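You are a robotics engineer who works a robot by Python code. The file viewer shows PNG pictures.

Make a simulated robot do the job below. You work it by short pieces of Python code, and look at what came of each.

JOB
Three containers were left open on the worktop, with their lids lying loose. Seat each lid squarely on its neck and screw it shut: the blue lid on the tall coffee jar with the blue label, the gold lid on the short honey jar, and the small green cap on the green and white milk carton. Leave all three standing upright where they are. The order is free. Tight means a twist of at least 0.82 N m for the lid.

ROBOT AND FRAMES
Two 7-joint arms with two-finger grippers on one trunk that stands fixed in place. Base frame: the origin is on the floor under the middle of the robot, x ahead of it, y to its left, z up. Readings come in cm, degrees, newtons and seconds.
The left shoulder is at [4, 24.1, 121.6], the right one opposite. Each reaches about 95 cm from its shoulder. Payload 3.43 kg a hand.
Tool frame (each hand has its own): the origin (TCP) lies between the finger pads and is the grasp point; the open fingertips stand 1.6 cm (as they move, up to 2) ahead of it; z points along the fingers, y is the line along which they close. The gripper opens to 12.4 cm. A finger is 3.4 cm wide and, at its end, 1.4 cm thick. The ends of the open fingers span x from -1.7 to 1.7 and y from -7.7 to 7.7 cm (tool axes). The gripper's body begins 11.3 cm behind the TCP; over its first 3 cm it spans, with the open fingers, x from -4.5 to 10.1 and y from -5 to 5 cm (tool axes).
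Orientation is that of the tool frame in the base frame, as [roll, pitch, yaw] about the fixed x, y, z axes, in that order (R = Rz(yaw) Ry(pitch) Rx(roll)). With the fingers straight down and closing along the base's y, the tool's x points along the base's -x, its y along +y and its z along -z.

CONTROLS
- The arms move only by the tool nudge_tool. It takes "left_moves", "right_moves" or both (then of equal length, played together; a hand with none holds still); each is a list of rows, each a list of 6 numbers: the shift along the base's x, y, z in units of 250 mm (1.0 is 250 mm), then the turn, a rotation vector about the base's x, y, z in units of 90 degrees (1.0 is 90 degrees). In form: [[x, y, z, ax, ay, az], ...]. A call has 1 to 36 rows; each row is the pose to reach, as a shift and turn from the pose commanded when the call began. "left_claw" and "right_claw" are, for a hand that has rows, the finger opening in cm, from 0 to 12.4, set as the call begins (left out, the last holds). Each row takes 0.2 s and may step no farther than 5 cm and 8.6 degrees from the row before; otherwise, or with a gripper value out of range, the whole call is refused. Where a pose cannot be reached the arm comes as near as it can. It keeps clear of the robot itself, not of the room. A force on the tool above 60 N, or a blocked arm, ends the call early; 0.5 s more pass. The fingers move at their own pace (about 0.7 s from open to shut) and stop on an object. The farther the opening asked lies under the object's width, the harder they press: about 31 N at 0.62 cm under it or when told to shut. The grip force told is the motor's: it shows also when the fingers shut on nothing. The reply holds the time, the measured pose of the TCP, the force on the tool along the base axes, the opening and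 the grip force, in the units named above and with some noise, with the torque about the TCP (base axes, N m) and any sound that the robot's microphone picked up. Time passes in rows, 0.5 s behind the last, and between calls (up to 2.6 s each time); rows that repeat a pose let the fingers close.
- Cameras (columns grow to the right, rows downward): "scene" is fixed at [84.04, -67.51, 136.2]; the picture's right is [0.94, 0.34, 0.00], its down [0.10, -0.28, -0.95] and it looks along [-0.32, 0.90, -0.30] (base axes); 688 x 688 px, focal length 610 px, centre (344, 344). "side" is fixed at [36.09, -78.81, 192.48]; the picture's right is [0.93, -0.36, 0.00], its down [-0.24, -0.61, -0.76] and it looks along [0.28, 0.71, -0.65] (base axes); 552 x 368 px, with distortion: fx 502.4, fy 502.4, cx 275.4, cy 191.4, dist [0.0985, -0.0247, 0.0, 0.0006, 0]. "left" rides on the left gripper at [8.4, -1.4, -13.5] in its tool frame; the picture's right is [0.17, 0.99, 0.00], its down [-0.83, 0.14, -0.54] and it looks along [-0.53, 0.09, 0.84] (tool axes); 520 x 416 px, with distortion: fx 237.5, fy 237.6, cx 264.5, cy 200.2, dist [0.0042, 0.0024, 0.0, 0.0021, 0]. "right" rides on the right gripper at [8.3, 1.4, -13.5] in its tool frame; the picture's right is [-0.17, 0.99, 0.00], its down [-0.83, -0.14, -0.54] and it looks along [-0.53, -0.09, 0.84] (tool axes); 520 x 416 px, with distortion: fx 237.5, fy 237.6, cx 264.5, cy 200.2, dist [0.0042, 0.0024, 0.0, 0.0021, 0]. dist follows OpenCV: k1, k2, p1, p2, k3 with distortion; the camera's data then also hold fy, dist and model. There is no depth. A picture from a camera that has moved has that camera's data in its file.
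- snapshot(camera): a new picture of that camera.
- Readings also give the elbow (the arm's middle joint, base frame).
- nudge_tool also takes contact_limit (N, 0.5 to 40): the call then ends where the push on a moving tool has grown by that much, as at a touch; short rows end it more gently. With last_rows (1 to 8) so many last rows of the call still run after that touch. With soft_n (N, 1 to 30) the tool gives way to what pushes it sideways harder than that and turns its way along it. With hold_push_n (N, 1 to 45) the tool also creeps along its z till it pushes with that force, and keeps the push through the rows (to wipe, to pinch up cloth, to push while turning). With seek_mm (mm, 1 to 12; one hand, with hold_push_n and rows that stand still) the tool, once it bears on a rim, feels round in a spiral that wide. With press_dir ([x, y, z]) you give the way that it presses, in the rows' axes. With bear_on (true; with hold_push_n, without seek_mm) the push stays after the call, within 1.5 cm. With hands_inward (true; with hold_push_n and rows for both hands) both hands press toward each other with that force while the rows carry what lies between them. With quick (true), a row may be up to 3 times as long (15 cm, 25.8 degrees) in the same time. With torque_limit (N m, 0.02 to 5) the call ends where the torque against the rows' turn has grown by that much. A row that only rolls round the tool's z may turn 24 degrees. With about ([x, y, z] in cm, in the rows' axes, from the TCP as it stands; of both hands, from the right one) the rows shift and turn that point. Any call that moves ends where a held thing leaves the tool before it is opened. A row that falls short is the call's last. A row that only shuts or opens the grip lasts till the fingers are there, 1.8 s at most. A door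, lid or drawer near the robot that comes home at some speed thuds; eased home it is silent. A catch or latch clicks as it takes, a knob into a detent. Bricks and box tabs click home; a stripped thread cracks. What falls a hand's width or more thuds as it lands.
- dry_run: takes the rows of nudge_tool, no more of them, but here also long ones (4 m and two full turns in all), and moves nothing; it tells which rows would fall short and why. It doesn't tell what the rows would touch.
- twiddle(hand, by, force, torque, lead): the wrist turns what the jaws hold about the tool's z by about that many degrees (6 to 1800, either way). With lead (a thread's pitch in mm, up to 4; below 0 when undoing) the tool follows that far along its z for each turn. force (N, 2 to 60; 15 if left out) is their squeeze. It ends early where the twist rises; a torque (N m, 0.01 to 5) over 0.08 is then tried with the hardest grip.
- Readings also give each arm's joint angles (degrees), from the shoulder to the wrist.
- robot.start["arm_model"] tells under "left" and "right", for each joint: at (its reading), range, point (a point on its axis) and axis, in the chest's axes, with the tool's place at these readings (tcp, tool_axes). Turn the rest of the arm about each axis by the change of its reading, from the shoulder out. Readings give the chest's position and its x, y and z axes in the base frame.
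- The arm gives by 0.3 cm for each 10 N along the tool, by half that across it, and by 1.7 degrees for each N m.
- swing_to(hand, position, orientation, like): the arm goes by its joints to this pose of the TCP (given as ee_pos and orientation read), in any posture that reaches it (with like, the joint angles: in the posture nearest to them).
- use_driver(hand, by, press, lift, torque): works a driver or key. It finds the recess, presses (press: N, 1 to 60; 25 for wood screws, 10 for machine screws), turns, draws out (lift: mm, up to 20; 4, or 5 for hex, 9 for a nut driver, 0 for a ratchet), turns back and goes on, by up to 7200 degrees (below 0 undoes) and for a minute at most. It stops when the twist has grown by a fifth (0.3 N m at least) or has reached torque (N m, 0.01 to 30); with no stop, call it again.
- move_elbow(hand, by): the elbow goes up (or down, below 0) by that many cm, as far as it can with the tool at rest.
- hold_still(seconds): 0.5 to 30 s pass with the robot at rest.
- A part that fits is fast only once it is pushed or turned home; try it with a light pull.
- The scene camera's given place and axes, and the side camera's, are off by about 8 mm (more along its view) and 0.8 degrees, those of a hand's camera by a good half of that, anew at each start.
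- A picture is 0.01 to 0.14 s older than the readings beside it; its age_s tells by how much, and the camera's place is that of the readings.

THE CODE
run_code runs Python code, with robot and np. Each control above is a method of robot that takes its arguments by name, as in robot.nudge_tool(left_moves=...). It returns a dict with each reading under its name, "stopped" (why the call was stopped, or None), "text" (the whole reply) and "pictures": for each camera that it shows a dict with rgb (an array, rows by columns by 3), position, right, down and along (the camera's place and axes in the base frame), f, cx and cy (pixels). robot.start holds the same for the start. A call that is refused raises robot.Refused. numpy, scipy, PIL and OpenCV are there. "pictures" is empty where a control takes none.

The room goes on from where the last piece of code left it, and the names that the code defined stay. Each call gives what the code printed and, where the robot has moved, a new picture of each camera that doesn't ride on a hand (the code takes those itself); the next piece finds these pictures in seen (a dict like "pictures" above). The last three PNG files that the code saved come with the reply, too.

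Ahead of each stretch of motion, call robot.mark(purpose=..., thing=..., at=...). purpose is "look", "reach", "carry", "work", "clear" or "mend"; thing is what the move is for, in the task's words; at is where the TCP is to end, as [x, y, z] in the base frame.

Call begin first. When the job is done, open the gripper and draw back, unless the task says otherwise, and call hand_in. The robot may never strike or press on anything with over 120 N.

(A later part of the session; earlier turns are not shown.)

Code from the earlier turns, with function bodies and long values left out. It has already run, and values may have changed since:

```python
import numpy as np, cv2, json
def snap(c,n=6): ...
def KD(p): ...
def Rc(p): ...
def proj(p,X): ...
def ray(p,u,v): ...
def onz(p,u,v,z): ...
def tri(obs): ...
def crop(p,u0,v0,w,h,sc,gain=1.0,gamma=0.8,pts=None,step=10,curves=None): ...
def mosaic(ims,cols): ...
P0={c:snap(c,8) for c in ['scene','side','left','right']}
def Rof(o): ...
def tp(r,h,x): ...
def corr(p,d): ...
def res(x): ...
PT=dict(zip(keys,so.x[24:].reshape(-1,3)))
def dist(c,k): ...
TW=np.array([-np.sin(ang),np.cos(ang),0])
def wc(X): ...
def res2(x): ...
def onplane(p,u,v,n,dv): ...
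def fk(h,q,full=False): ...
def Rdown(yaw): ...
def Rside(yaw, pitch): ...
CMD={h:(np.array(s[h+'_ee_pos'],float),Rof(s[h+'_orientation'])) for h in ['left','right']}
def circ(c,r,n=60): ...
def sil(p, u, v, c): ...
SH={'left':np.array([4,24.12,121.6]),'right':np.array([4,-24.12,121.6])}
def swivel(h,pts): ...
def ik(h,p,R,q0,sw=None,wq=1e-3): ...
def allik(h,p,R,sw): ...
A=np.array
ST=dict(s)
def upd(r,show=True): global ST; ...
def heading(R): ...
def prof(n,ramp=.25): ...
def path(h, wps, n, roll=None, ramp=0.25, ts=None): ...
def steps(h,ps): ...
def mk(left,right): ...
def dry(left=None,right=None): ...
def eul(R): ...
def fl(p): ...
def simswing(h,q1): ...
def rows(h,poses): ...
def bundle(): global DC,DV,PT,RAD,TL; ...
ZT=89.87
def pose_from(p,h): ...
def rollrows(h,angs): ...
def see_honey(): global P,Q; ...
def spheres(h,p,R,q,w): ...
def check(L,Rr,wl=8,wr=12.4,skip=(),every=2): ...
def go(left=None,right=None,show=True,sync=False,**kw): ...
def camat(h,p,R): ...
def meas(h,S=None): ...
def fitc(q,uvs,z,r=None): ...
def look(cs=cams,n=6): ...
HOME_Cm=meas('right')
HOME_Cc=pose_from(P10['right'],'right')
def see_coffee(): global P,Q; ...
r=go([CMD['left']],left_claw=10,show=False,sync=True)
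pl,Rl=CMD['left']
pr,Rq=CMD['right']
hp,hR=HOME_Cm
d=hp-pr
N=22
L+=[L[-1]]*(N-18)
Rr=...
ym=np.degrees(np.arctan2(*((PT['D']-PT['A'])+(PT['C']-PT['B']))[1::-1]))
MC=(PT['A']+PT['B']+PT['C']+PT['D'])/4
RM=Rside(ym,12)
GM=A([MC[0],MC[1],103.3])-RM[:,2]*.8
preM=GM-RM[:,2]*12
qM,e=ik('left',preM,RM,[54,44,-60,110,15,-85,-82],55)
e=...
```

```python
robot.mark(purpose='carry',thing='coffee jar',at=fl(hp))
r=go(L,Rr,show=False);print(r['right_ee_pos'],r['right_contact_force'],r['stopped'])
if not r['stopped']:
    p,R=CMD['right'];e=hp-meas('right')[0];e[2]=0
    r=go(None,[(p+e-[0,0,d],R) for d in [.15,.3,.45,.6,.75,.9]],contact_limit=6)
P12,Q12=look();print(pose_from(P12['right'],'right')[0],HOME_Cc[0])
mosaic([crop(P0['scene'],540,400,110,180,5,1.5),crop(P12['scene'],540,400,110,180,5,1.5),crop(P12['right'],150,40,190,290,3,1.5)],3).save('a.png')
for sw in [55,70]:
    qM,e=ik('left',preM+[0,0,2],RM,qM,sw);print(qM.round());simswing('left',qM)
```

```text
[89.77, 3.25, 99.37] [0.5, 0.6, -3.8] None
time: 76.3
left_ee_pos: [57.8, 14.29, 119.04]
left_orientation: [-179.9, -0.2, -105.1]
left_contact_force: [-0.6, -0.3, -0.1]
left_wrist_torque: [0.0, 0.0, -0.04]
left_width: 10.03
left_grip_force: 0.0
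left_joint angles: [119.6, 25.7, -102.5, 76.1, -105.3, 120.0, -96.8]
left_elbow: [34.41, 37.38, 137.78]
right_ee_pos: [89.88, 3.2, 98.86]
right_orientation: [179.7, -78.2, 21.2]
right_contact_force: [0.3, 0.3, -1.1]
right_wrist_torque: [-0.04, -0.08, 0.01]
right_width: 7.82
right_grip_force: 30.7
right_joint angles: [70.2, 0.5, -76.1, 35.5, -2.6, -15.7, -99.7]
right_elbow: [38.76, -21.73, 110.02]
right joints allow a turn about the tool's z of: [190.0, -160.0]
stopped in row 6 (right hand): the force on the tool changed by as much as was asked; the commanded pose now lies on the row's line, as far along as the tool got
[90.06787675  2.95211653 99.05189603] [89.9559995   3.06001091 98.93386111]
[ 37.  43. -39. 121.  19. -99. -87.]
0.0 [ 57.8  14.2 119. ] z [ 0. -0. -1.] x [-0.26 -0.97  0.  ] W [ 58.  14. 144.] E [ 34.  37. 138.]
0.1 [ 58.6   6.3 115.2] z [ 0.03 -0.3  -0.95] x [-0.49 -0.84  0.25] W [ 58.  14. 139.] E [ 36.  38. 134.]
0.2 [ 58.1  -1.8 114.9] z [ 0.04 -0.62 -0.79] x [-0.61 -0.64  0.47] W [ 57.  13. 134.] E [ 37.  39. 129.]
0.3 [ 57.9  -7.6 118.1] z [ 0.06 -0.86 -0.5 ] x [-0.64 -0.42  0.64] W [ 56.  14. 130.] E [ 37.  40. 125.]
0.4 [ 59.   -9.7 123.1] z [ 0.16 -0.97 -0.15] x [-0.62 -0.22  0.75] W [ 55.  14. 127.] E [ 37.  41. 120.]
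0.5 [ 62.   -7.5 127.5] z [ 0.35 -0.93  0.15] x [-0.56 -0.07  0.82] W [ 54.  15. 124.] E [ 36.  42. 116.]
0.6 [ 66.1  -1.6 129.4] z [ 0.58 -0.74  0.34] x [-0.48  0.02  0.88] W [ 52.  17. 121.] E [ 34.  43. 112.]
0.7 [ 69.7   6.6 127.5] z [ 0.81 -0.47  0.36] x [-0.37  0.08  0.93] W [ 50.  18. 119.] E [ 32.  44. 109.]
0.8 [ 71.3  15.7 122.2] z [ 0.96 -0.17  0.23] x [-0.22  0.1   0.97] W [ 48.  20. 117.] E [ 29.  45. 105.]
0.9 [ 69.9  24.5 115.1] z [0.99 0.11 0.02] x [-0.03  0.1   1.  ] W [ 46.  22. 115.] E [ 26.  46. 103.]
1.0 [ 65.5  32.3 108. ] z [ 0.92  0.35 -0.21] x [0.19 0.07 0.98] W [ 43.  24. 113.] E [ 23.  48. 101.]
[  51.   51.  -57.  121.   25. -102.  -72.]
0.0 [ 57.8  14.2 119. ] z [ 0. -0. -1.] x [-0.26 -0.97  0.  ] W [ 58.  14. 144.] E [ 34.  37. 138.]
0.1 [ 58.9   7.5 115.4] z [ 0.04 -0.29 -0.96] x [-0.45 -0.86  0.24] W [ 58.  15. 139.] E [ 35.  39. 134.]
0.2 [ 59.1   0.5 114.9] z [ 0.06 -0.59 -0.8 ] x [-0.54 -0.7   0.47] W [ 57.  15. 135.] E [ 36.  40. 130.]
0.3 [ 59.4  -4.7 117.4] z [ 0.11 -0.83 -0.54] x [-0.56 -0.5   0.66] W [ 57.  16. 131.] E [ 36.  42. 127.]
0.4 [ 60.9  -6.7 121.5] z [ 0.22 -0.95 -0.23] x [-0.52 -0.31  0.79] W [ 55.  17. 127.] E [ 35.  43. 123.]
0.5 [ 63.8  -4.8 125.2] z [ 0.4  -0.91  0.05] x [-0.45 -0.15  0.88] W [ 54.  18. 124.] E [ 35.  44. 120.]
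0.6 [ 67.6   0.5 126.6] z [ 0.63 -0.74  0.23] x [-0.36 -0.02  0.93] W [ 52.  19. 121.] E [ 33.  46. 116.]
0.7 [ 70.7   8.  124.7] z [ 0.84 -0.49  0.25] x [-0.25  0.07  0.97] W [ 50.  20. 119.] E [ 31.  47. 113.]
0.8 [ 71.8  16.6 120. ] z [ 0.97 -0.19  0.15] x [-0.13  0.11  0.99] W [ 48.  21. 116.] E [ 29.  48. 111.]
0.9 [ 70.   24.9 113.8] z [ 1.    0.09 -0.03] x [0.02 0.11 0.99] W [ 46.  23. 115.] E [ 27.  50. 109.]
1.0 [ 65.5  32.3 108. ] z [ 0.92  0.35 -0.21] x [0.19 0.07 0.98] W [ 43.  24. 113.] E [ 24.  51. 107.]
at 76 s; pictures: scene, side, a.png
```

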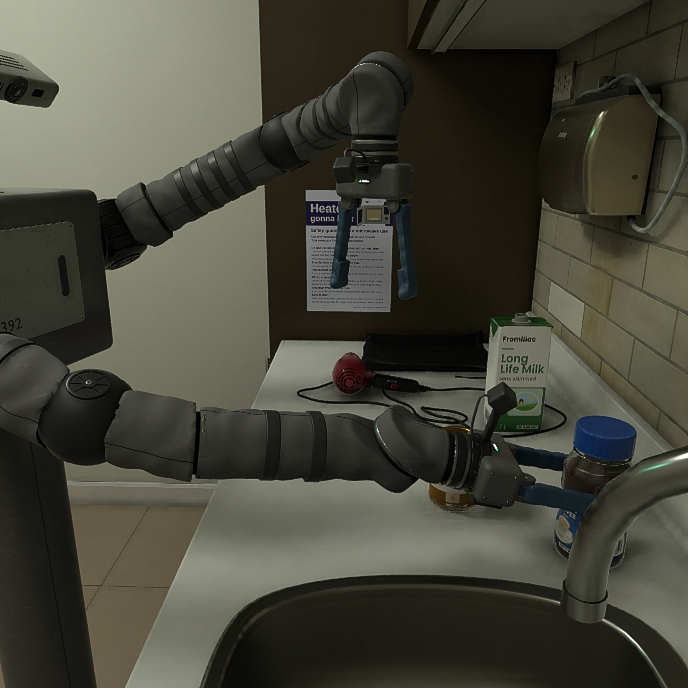

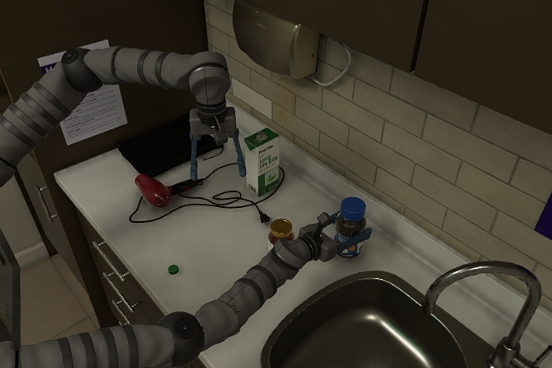

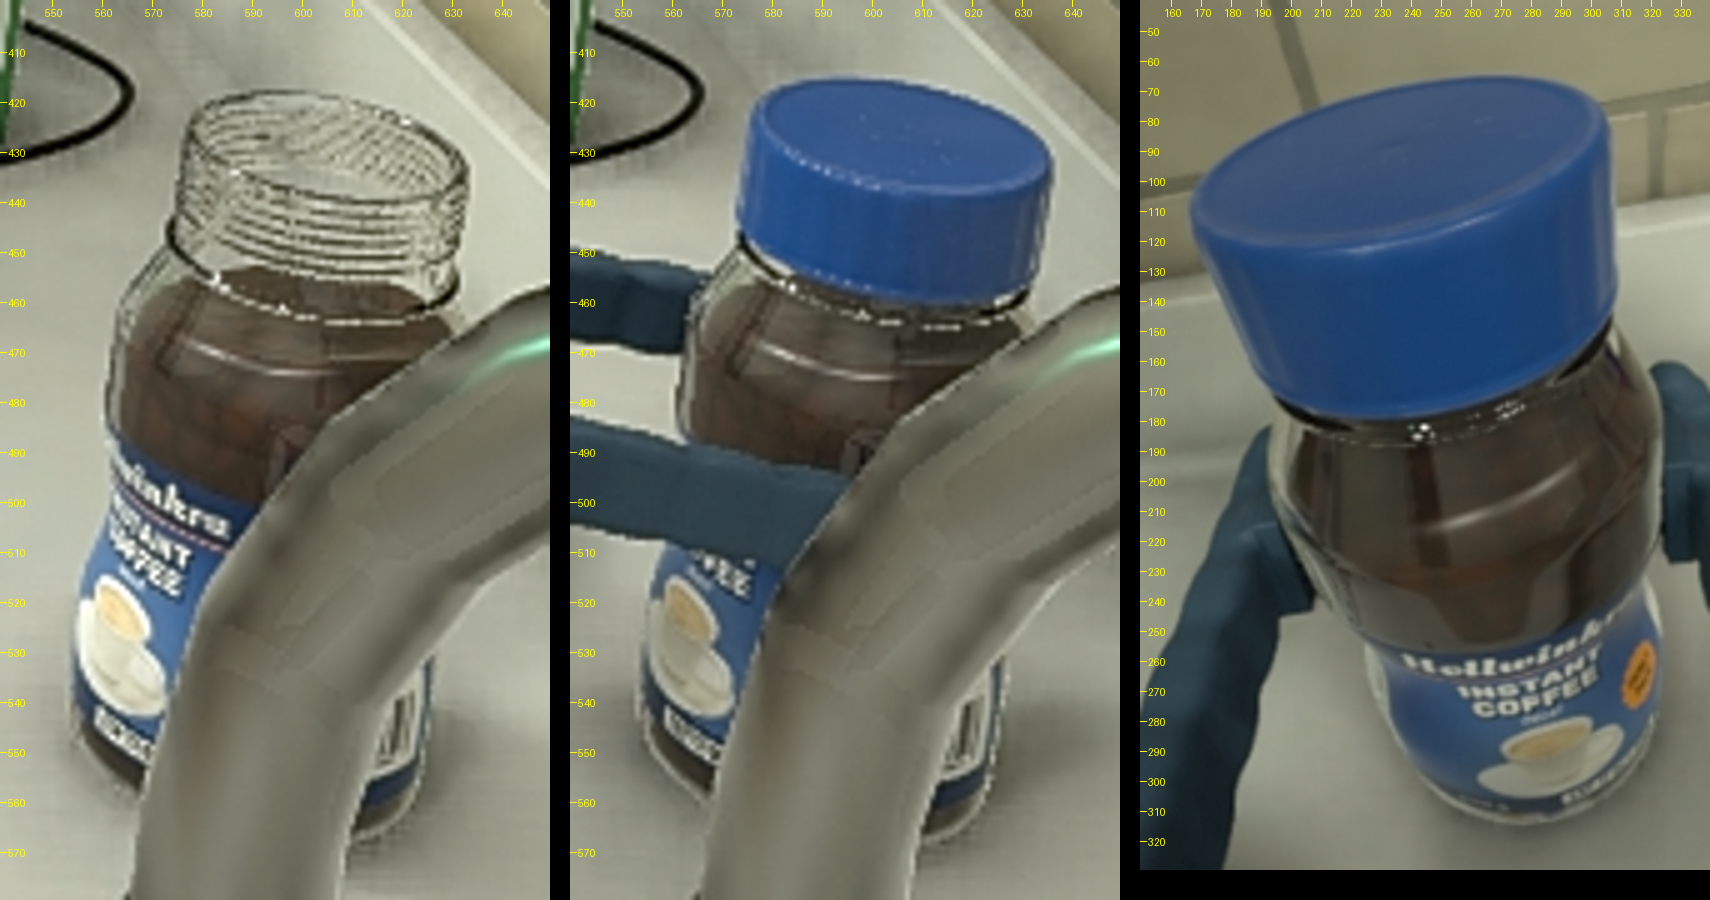

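```python
def swingstat(h,q0,q1,show=False):
    X=A([fk(h,q0+(q1-q0)*t)[0] for t in np.linspace(0,1,21)]);a,b=X[0],X[-1];u=(b-a)/np.linalg.norm(b-a)
    tt=np.clip((X-a)@u,0,np.linalg.norm(b-a));dev=np.linalg.norm(X-a-tt[:,None]*u,axis=1).max()
    if show: print(X[::2].round(0).tolist())
    return 'len %.0f dev %.0f zmin %.0f'%(np.linalg.norm(np.diff(X,axis=0),axis=1).sum(),dev,X[:,2].min())
def track(h,ps,sw1):
    q=A(ST[h+'_joint angles']);s0=swivel(h,fk(h,q,True)[2])
    for i,(p,R) in enumerate(ps): q,e=ik(h,p,R,q,s0+(sw1-s0)*(i+1)/len(ps))
    return q
qM,e=ik('left',preM+[0,0,1],RM,qM,72)
for p,yw,pt in [([62,15,119],-20,40),([65,15,118],-20,25),([66,17,116],-20,15),([66,13,117],-30,15),([66,21,114],-10,20)]:
    q=track('left',path('left',[(A(p,float),Rside(yw,pt))],8),85);print('L',p,yw,pt,q.round(),swingstat('left',q,qM))
pr,Rq=CMD['right']
retR=(pr-Rq[:,2]*12+[0,0,7],Rside(24,18))
qr=track('right',path('right',[retR],5),80);print(qr.round())
for hd,q0 in [(180,[80,0,-85,89,-140,120,-130]),(200,[80,0,-85,89,-140,120,-150]),(90,[80,0,-85,89,116,-115,-140]),(60,[80,0,-85,89,116,-115,-110])]:
    q,e=ik('right',A([44,11,101]),Rdown(hd),q0,88);print('R',hd,q.round(),round(e,2),swingstat('right',qr,q,True))
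```

```text
L [62, 15, 119] -20 40 [ 100.   50.  -80.  116. -137.   82.   28.] len 74 dev 19 zmin 107
L [65, 15, 118] -20 25 [  92.   53.  -81.  119. -154.   67.   42.] len 72 dev 19 zmin 107
L [66, 17, 116] -20 15 [  68.   55.  -60.  120. -164.   59.   37.] len 67 dev 19 zmin 107
L [66, 13, 117] -30 15 [  85.   56.  -81.  118. -158.   44.   48.] len 66 dev 17 zmin 107
L [66, 21, 114] -10 20 [ 103.   58. -101.  120. -164.   61.   60.] len 76 dev 24 zmin 107
[  78.   26.  -81.   85.   34.  -46. -106.]
[[79.0, -1.0, 108.0], [76.0, 7.0, 115.0], [71.0, 14.0, 119.0], [63.0, 20.0, 121.0], [55.0, 23.0, 120.0], [48.0, 25.0, 117.0], [43.0, 24.0, 112.0], [41.0, 22.0, 107.0], [41.0, 18.0, 103.0], [42.0, 15.0, 101.0], [44.0, 11.0, 101.0]]
R 180 [  92.    2.  -86.   91. -127.  116. -129.] 0.0 len 74 dev 23 zmin 101
[[79.0, -1.0, 108.0], [76.0, 7.0, 115.0], [71.0, 14.0, 119.0], [63.0, 20.0, 121.0], [55.0, 23.0, 120.0], [48.0, 25.0, 117.0], [43.0, 24.0, 112.0], [41.0, 22.0, 107.0], [41.0, 18.0, 103.0], [42.0, 15.0, 101.0], [44.0, 11.0, 101.0]]
R 200 [  92.    2.  -86.   91. -127.  116. -149.] 0.0 len 74 dev 23 zmin 101
[[79.0, -1.0, 108.0], [77.0, 1.0, 107.0], [75.0, 3.0, 106.0], [72.0, 5.0, 104.0], [69.0, 7.0, 103.0], [65.0, 9.0, 102.0], [61.0, 10.0, 101.0], [56.0, 11.0, 101.0], [52.0, 11.0, 100.0], [48.0, 11.0, 101.0], [44.0, 11.0, 101.0]]
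R 90 [  92.    2.  -86.   91.  130. -116. -142.] 0.0 len 40 dev 6 zmin 100
[[79.0, -1.0, 108.0], [77.0, 1.0, 107.0], [75.0, 3.0, 106.0], [72.0, 5.0, 104.0], [69.0, 7.0, 103.0], [65.0, 9.0, 102.0], [61.0, 10.0, 101.0], [56.0, 11.0, 101.0], [52.0, 11.0, 100.0], [48.0, 11.0, 101.0], [44.0, 11.0, 101.0]]
R 60 [  92.    2.  -86.   91.  130. -116. -112.] 0.0 len 40 dev 6 zmin 100
at 76 s; pictures: none, as the robot has not moved
```

```python
q0=A(ST['left_joint angles']);print('direct',swingstat('left',q0,qM))
for f in [.4,.6]:
  for q5,q6 in [(-120,25),(-100,20),(-80,15),(-60,10)]:
    q=q0+(qM-q0)*f;q[4]=q5;q[5]=q6;q[6]=-q5-130
    X,R=fk('left',q);print(f,q5,q6,X.round(),R[:,2].round(2),R[:,0].round(2),swingstat('left',q,qM))
pr,Rq=CMD['right']
for hd in [85]:
    Rr=path('right',[(pr-Rq[:,2]*8+[0,0,2.5],Rside(22,14)),(A([70,-3,109]),Rside(45,42)),(A([55,2,106]),Rside(70,72)),(A([43.1,13.1,95]),Rdown(hd))],30,ramp=.15)
    dry(None,Rr)
    q=A(ST['right_joint angles'])
    for i,(p,R) in enumerate(Rr):
        q,e=ik('right',p,R,q,72+i*.5)
        if i%3==2: print(p.round(),q.round(),round(e,2))
```

```text
direct len 75 dev 21 zmin 107
0.4 -120 25 [ 71.  -1. 121.] [ 0.65 -0.73 -0.24] [-0.24 -0.49  0.84] len 57 dev 13 zmin 107
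0.4 -100 20 [ 69.  -3. 122.] [ 0.55 -0.81 -0.2 ] [-0.35 -0.44  0.83] len 53 dev 12 zmin 107
0.4 -80 15 [ 68.  -4. 124.] [ 0.49 -0.86 -0.12] [-0.45 -0.37  0.81] len 50 dev 10 zmin 107
0.4 -60 10 [ 67.  -5. 126.] [ 0.47 -0.88 -0.03] [-0.53 -0.31  0.79] len 48 dev 9 zmin 107
0.6 -120 25 [ 66.  -0. 115.] [ 0.58 -0.78 -0.23] [-0.16 -0.39  0.91] len 55 dev 15 zmin 107
0.6 -100 20 [ 64.  -2. 116.] [ 0.48 -0.86 -0.18] [-0.26 -0.33  0.91] len 51 dev 13 zmin 107
0.6 -80 15 [ 63.  -3. 118.] [ 0.43 -0.9  -0.09] [-0.36 -0.26  0.9 ] len 48 dev 12 zmin 107
0.6 -60 10 [ 62.  -3. 121.] [ 0.41 -0.91  0.01] [-0.44 -0.19  0.88] len 45 dev 10 zmin 107
right 30 (np.float64(2.85), np.float64(6.23))
every row is in reach
[ 87.   2. 101.] [  70.    9.  -77.   54.    6.  -27. -100.] 0.0
[ 80.  -0. 104.] [  71.   22.  -77.   80.   24.  -42. -107.] 0.0
[ 75.  -2. 107.] [  77.   30.  -75.   89.   59.  -50. -131.] 0.0
[ 70.  -3. 109.] [  83.   32.  -75.   90.   91.  -64. -149.] 0.0
[ 65.  -2. 109.] [  87.   31.  -76.   91.  106.  -78. -152.] 0.0
[ 59.   0. 107.] [  90.   26.  -77.   92.  117.  -93. -150.] 0.0
[ 54.   3. 105.] [  90.   20.  -79.   94.  123. -104. -146.] 0.0
[ 49.   7. 102.] [  89.   12.  -82.   94.  125. -110. -141.] 0.0
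[45. 11. 97.] [  86.    3.  -86.   92.  123. -112. -138.] 0.0
[43. 13. 95.] [  86.   -1.  -89.   90.  122. -111. -138.] 0.0
at 76 s; pictures: scene, side
```

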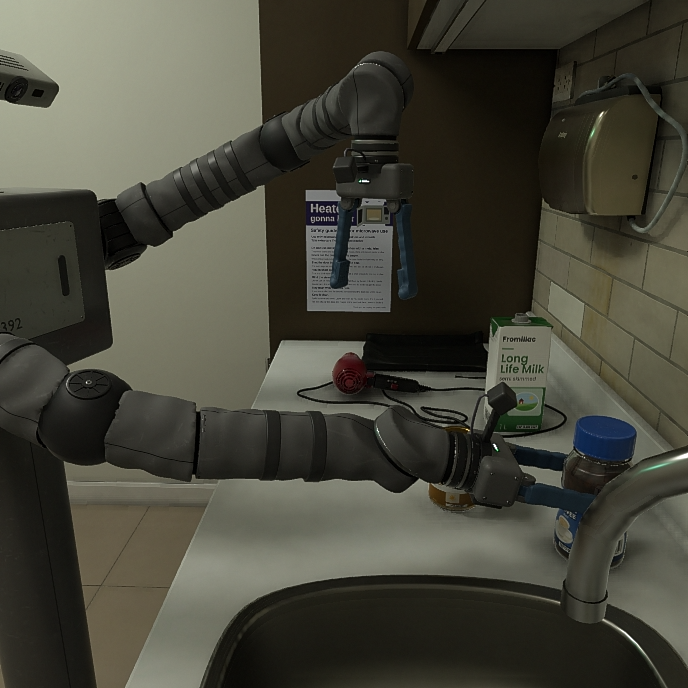

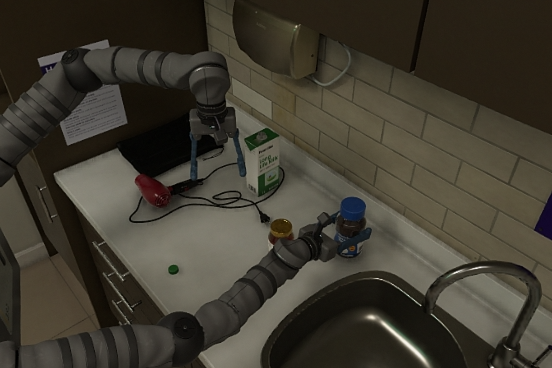

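```python
robot.mark(purpose='clear',thing='coffee jar',at=fl(CMD['right'][0]))
r=go(None,[CMD['right']],right_claw=11.2,show=False,sync=True);print(r['right_width'],r['right_mean force'])
qM,e=ik('left',preM+[0,0,1],RM,qM,80);print(qM.round(),swingstat('left',A(ST['left_joint angles']),qM,True))
robot.mark(purpose='reach',thing='milk carton',at=fl(GM))
try:
    r=upd(robot.swing_to(hand='left',position=fl(preM+[0,0,1]),orientation=eul(RM),like=fl(qM)))
    P13,Q13=look();S13=ST
    pts=np.vstack([circ(PT['spout'],1.08,24)]+[PT[k] for k in 'ABCDE'])
    crop(P13['left'],130,70,260,260,5,1.3,pts=proj(Q13['left'],pts)).save('a.png');print(pose_from(P13['left'],'left')[0])
except robot.Refused as e: print('refused',e)
```

```text
11.19 [-0.22, -0.05, -0.22]
[[58.0, 14.0, 119.0], [59.0, 8.0, 115.0], [60.0, 2.0, 115.0], [60.0, -3.0, 116.0], [62.0, -5.0, 120.0], [65.0, -3.0, 123.0], [68.0, 1.0, 124.0], [71.0, 8.0, 122.0], [72.0, 17.0, 118.0], [70.0, 25.0, 112.0], [65.0, 32.0, 107.0]]
[  62.   54.  -73.  120.   27. -102.  -62.] len 71 dev 20 zmin 107
time: 82.4
left_ee_pos: [65.41, 32.26, 106.91]
left_orientation: [-179.9, -77.9, 20.5]
left_contact_force: [-0.6, 0.0, -0.3]
left_wrist_torque: [0.0, 0.01, 0.01]
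left_width: 10.03
left_grip_force: 0.0
left_joint angles: [60.2, 54.1, -70.3, 120.5, 27.0, -101.9, -63.9]
left_elbow: [25.25, 52.07, 110.63]
right_ee_pos: [89.89, 2.95, 98.85]
right_orientation: [179.7, -78.2, 21.2]
right_contact_force: [0.1, -0.4, 0.6]
right_wrist_torque: [-0.01, -0.01, 0.02]
right_width: 11.19
right_grip_force: 0.1
right_joint angles: [70.3, 0.6, -76.1, 35.4, -2.7, -15.6, -99.7]
right_elbow: [38.85, -21.58, 110.15]
[ 65.67207049  32.40748957 107.24483539]
at 82 s; pictures: scene, side, a.png
```

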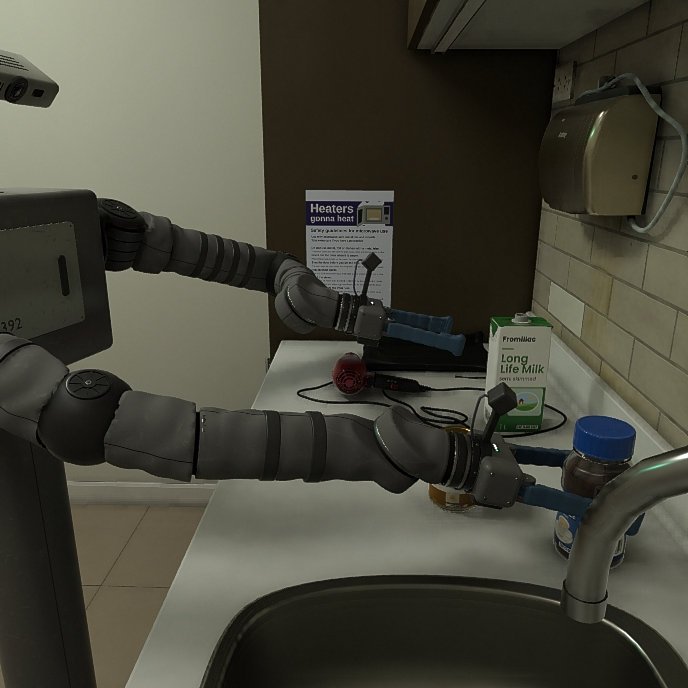

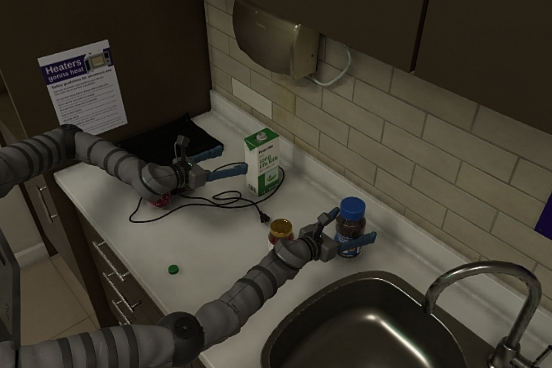

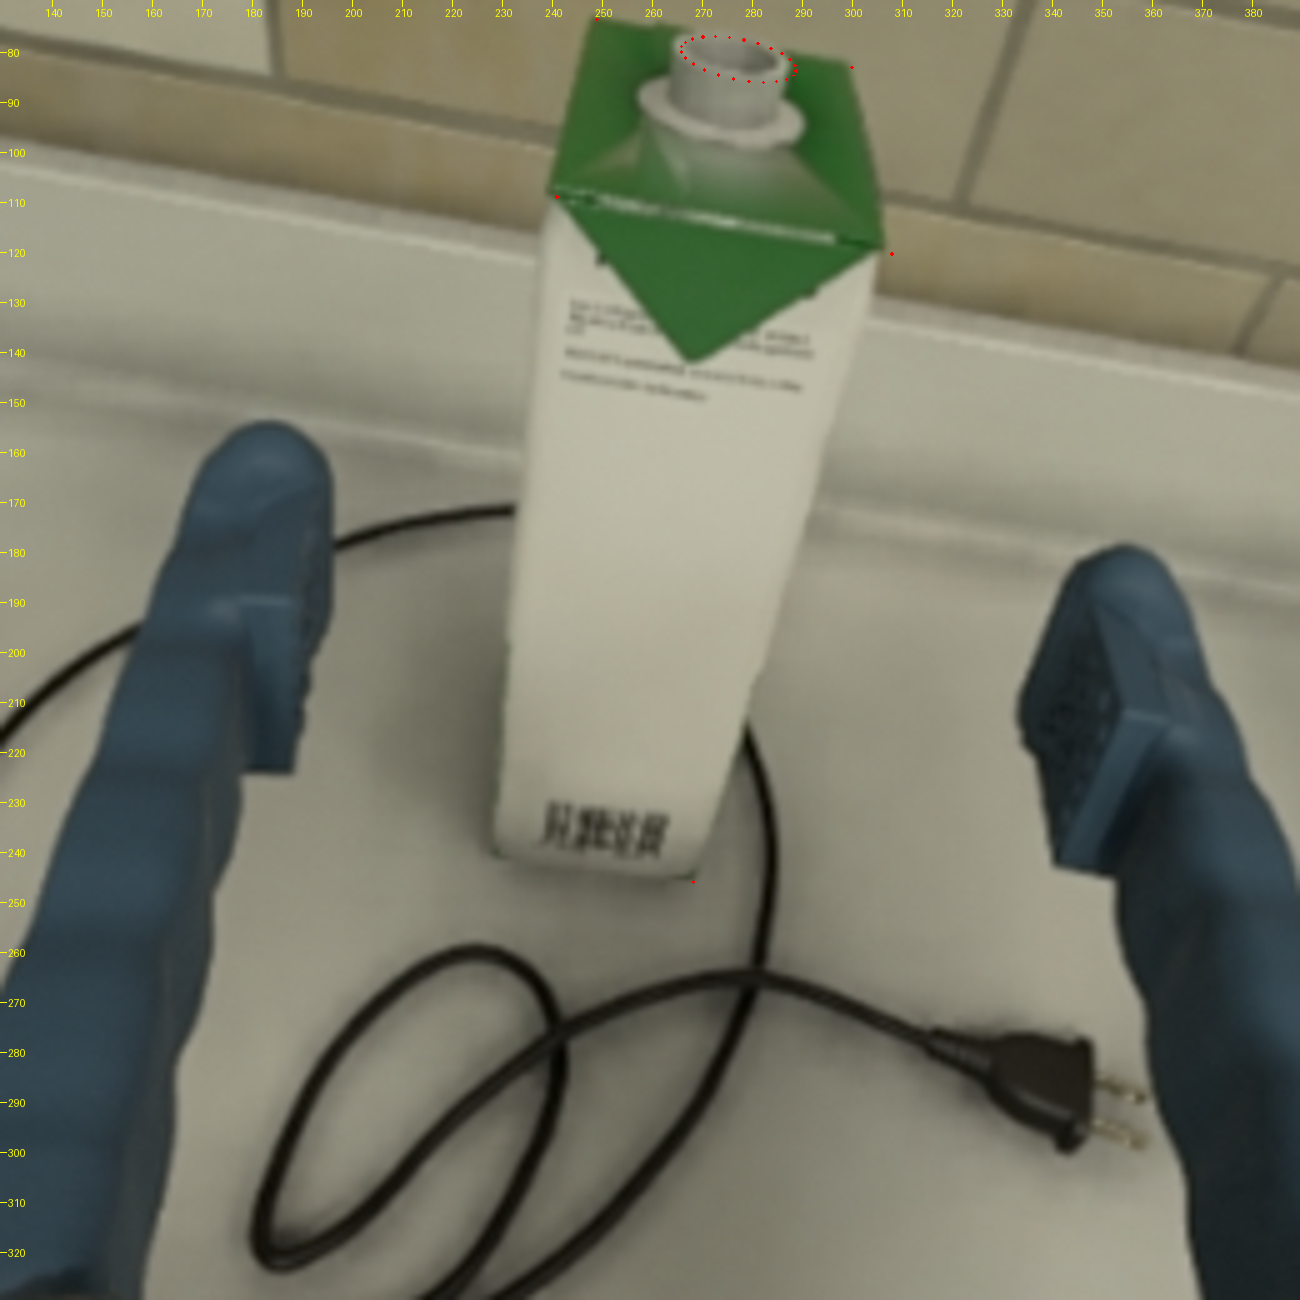

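```python
GM2=GM-RM[:,1]*.07
pr,Rq=CMD['right'];N=10
L=path('left',[(GM2,RM)],N,ramp=.35)
Rr=path('right',[(pr-Rq[:,2]*5+[0,0,1.2],Rside(21.5,12.5)),(pr-Rq[:,2]*11+[0,-.3,4],Rside(24,18))],N)
check(L,Rr,wl=10,wr=11.2,every=3)
r=go(L,Rr)
P14,Q14=look();S14=ST
crop(P14['left'],130,40,280,260,4,1.3,pts=proj(Q14['left'],pts)).save('a.png');print(pose_from(P14['left'],'left')[0],GM2)
Rr=path('right',[(A([70,-3,108]),Rside(45,42)),(A([55,2,105]),Rside(70,72)),(A([43.1,13.15,94.5]),Rdown(90))],24,ramp=.2)
dry([CMD['left']]*24,Rr);check(None,Rr,wl=6,wr=4,skip=[('left','milk')],every=3)
```

```text
0 arms 23.8 {'r-honey': 2.9, 'r-coffee': 0.5} low [104.4, 96.5] [  27. -101.  -64.] [  -2.  -17. -100.]
3 arms 22.2 {'l-milk': 2.8, 'r-honey': 3.4, 'r-coffee': 1.7} low [103.3, 98.6] [ 23. -93. -67.] [   9.  -30. -103.]
6 arms 22.2 {'l-milk': -0.6} low [101.7, 101.8] [ 18. -82. -71.] [  21.  -40. -109.]
9 arms 22.8 {'l-milk': -1.0} low [101.0, 103.5] [ 16. -77. -73.] [  31.  -45. -114.]
time: 84.7
left_ee_pos: [76.61, 36.64, 103.51]
left_orientation: [-179.7, -77.9, 20.4]
left_contact_force: [0.3, -0.8, -0.7]
left_wrist_torque: [0.05, 0.01, -0.03]
left_width: 10.03
left_grip_force: 0.1
left_joint angles: [64.2, 48.0, -73.9, 95.0, 17.2, -77.6, -71.4]
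left_elbow: [28.35, 49.17, 110.48]
right_ee_pos: [79.85, -1.08, 104.99]
right_orientation: [-179.8, -72.0, 23.8]
right_contact_force: [0.7, -0.2, 0.7]
right_wrist_torque: [-0.01, -0.04, -0.01]
right_width: 11.19
right_grip_force: 0.1
right_joint angles: [76.4, 24.8, -83.4, 81.9, 28.7, -41.9, -103.7]
right_elbow: [37.7, -36.49, 113.72]
left joints allow a turn about the tool's z of: [140.0, -280.0]
right joints allow a turn about the tool's z of: [210.0, -150.0]
[ 76.69151721  36.5661479  103.62640541] [ 76.45128382  36.52209566 103.46632935]
left 24 (np.float64(0.0), np.float64(0.0))
right 24 (np.float64(2.89), np.float64(6.17))
every row is in reach
0 arms 25.9 {} low [101.0, 103.6] [ 17. -78. -71.] [  30.  -42. -105.]
3 arms 26.4 {} low [101.0, 104.8] [ 17. -78. -71.] [  54.  -44. -125.]
6 arms 25.8 {} low [101.0, 106.0] [ 17. -78. -71.] [  88.  -57. -148.]
9 arms 22.7 {} low [101.0, 105.4] [ 17. -78. -71.] [ 106.  -75. -153.]
12 arms 19.6 {} low [101.0, 103.8] [ 17. -78. -71.] [ 117.  -93. -150.]
15 arms 15.3 {} low [101.0, 101.5] [ 17. -78. -71.] [ 122. -105. -146.]
18 arms 7.4 {} low [101.0, 97.1] [ 17. -78. -71.] [ 123. -112. -142.]
21 arms 3.8 {} low [101.0, 93.0] [ 17. -78. -71.] [ 121. -115. -141.]
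23 arms 3.7 {} low [101.0, 92.2] [ 17. -78. -71.] [ 121. -116. -141.]
at 85 s; pictures: scene, side, a.png
```

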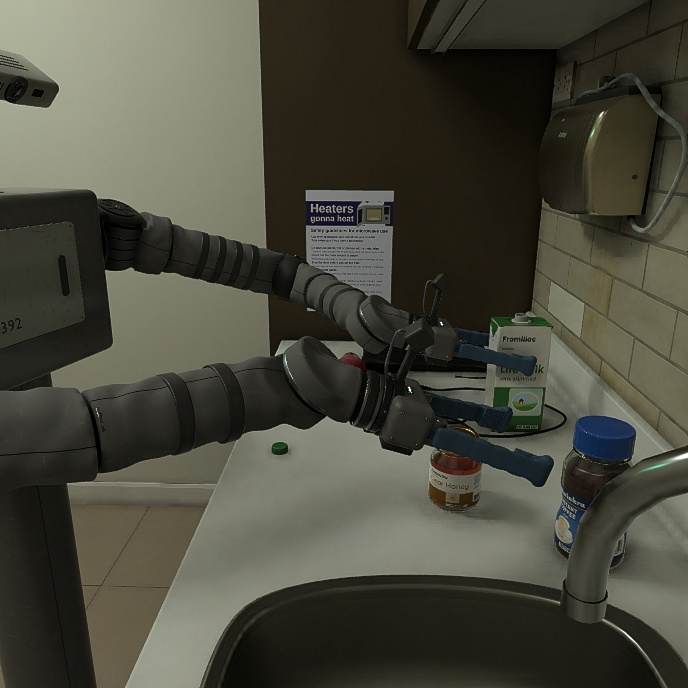

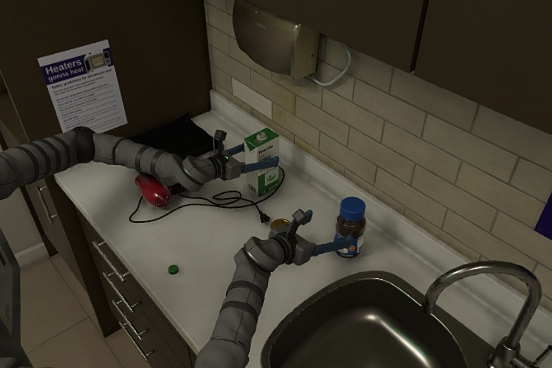

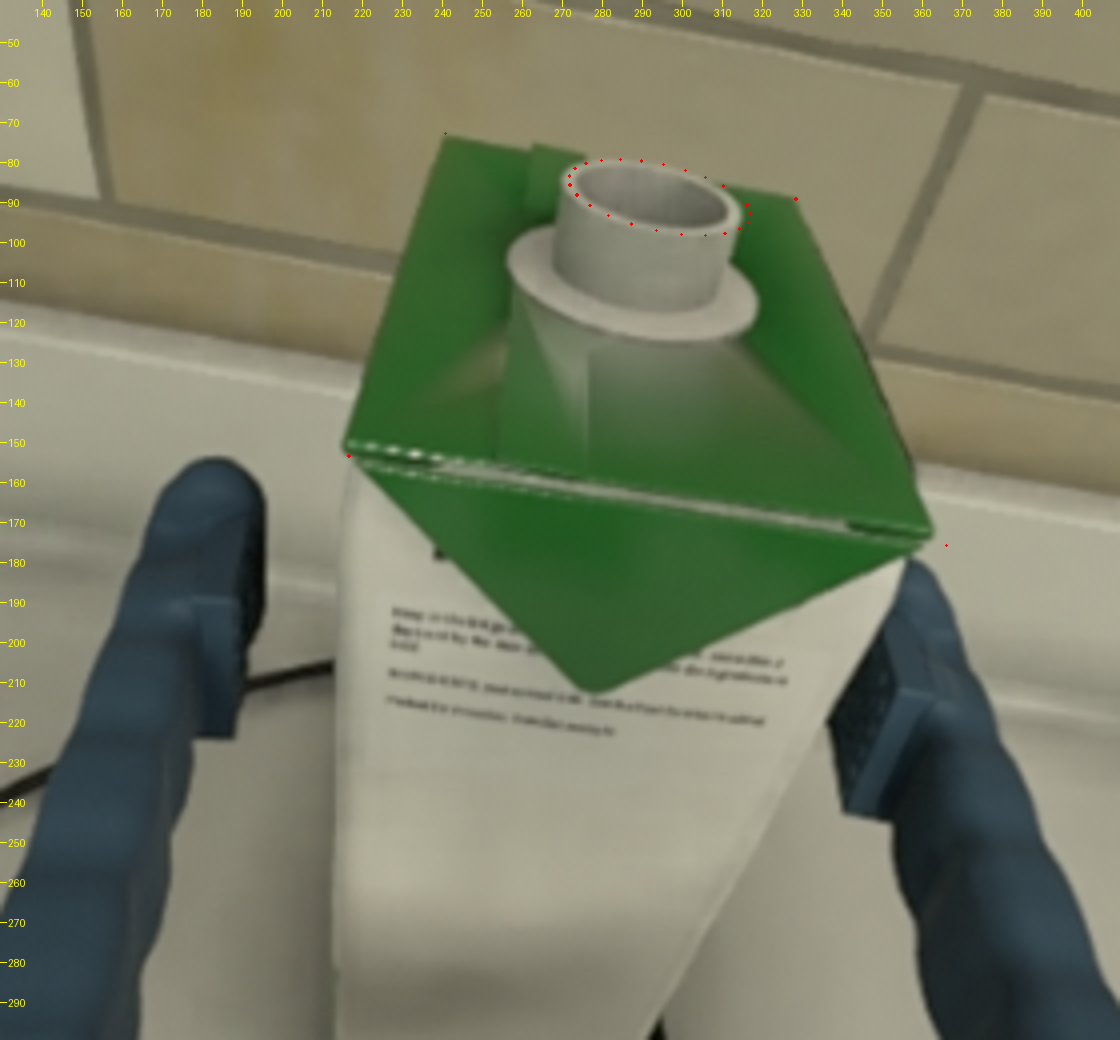

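```python
robot.mark(purpose='reach',thing='green cap',at=[43.1,13.15,91.9])
r=go([CMD['left']]*24,Rr,left_claw=0,right_claw=4.2)
P15,Q15=look();S15=ST;HOME_Mm=meas('left');HOME_Mc=pose_from(P15['left'],'left')
SP=A([77.15,36.81,110.4])
crop(P15['left'],180,50,200,200,4,1.3,pts=proj(Q15['left'],circ(SP,1.08,24))).save('a.png')
g=PT['green'];pts=np.vstack([circ(g-[0,0,.05],1.32,30),circ([g[0],g[1],ZT],1.32,30)])
crop(P15['right'],190,130,150,120,9,1.5,pts=proj(Q15['right'],pts)).save('b.png')
for h in SH: print(h,pose_from(P15[h],h)[0],np.round(eul(pose_from(P15[h],h)[1]),2))
```

```text
time: 89.9
left_ee_pos: [76.63, 36.67, 103.52]
left_orientation: [-179.9, -78.0, 20.5]
left_contact_force: [-0.2, -0.6, 0.0]
left_wrist_torque: [-0.03, 0.0, 0.03]
left_width: 6.04
left_grip_force: 28.3
left_joint angles: [64.2, 48.0, -73.9, 94.9, 16.9, -77.6, -71.3]
left_elbow: [28.37, 48.97, 110.78]
right_ee_pos: [43.04, 13.3, 94.53]
right_orientation: [-180.0, 0.1, 89.8]
right_contact_force: [0.1, 0.7, -0.3]
right_wrist_torque: [0.0, 0.01, 0.03]
right_width: 4.19
right_grip_force: 0.2
right_joint angles: [104.8, -4.9, -110.0, 89.4, 129.7, -82.6, -157.3]
right_elbow: [39.04, -18.19, 130.01]
left joints allow a turn about the tool's z of: [140.0, -280.0]
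right joints allow a turn about the tool's z of: [130.0, -50.0]
left [ 76.68495834  36.54133011 103.68838349] [-179.81  -78.19   20.43]
right [43.1916281  13.39705824 94.52593108] [1.800e+02 4.000e-02 8.989e+01]
at 90 s; pictures: scene, side, a.png, b.png
```

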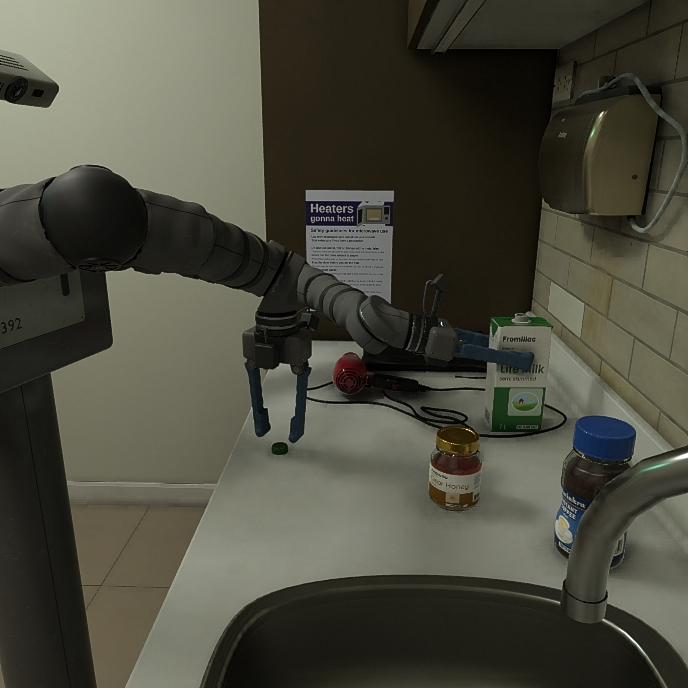

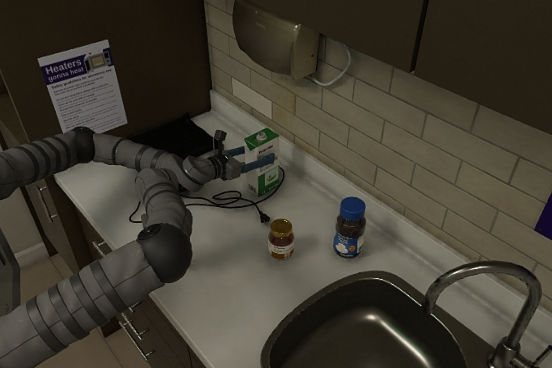

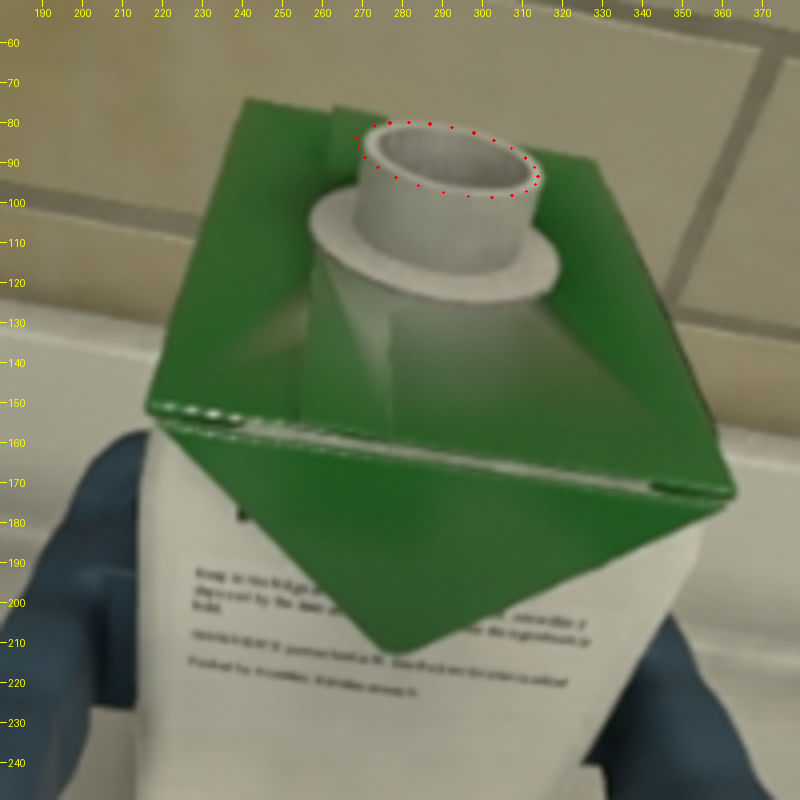

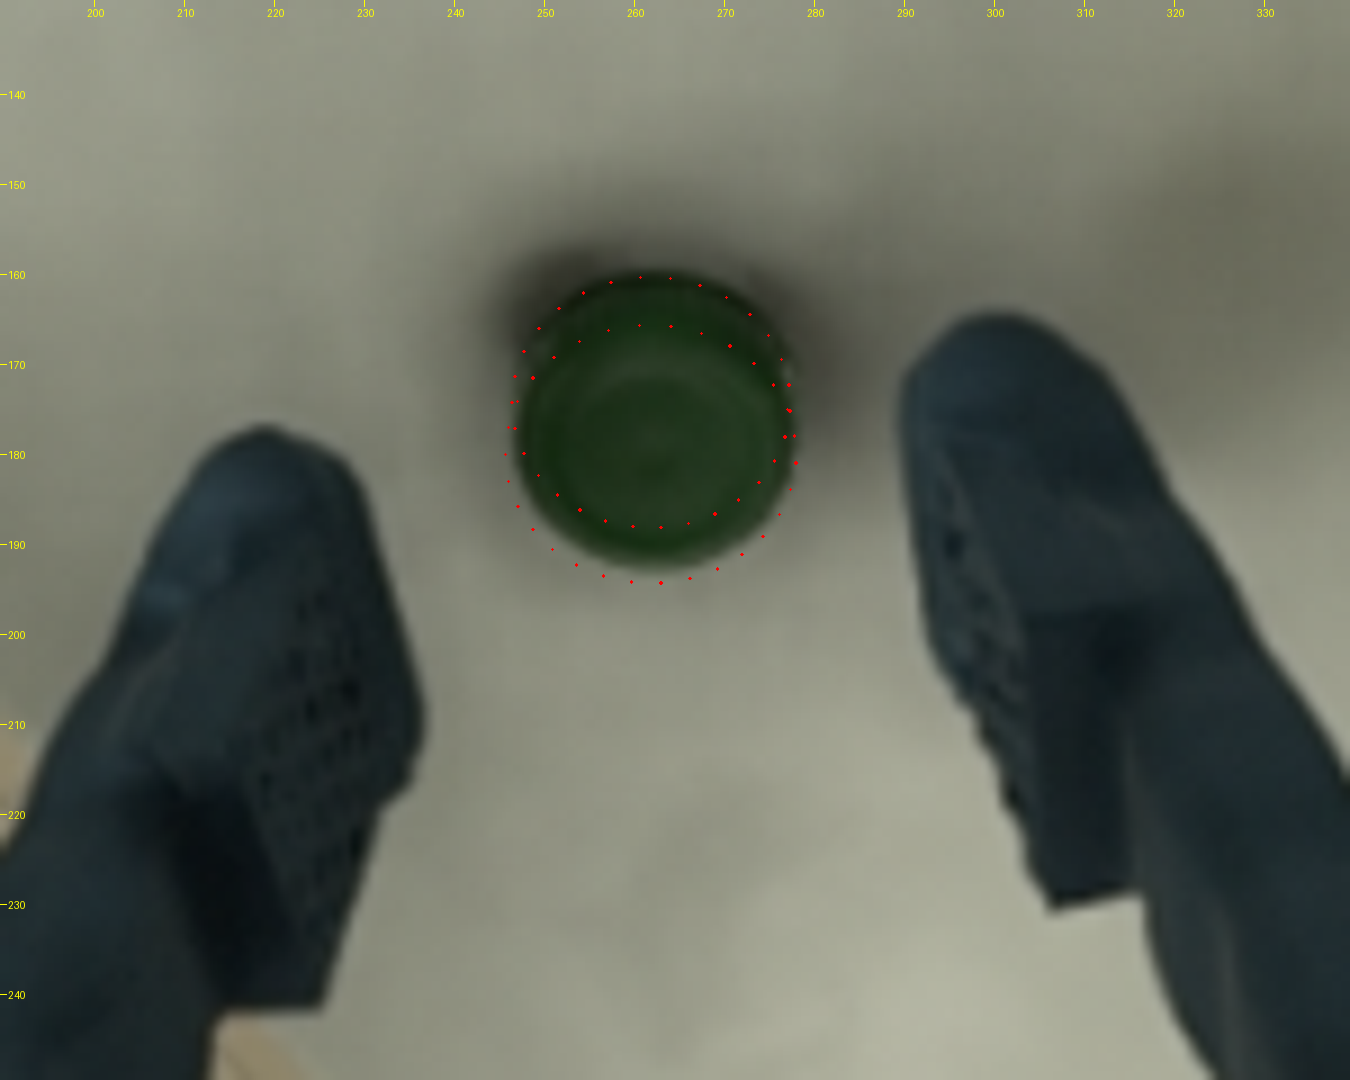

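```python
print(fitc(Q15['right'],[(246.4,179),(251,188.7),(262,192.8),(273,188.7),(277.9,179)],90.85,1.3),fitc(Q15['right'],[(262,159.4),(254,161.8),(270,161.8)],ZT,1.3))
p,R=CMD['right'];t=p+[-.05,-.17,91.86-94.53]
Rr=[(np.r_[t[:2],t[2]+d],R) for d in [2.2,1.7,1.2,.8,.5,.3,.15,0]]
r=go(None,Rr,contact_limit=3)
P16,Q16=look(['right','scene']);c=pose_from(P16['right'],'right')[0];print(c)
pts=np.vstack([circ([c[0],c[1],90.85],1.3,30),circ([c[0],c[1],ZT],1.3,30)])
mosaic([crop(P16['right'],205,150,120,100,7,1.8,pts=proj(Q16['right'],pts)),crop(P16['scene'],248,415,65,55,13,1.5)],2).save('a.png')
```

```text
(array([43.15, 13.23,  2.  ]), np.float64(0.018)) (array([43.14, 13.21,  2.  ]), np.float64(0.019))
time: 92.2
left_ee_pos: [76.63, 36.67, 103.52]
left_orientation: [-179.9, -78.0, 20.5]
left_contact_force: [0.1, 0.1, -0.8]
left_wrist_torque: [-0.01, -0.01, 0.0]
left_width: 6.04
left_grip_force: 28.3
left_joint angles: [64.2, 48.0, -73.9, 94.9, 16.9, -77.6, -71.3]
left_elbow: [28.47, 49.5, 110.75]
right_ee_pos: [43.0, 13.02, 91.91]
right_orientation: [-180.0, 0.1, 89.8]
right_contact_force: [0.4, -0.5, 0.6]
right_wrist_torque: [0.01, 0.02, 0.01]
right_width: 4.19
right_grip_force: 0.1
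right_joint angles: [102.0, -4.9, -111.2, 89.4, 126.3, -81.2, -157.0]
right_elbow: [40.01, -17.99, 127.91]
right joints allow a turn about the tool's z of: [140.0, -20.0]
stopped in row 8 (right hand): the force on the tool changed by as much as was asked; the commanded pose now lies on the row's line, as far along as the tool got
[43.08476678 13.11901504 92.01875711]
at 92 s; pictures: scene, side, a.png
```

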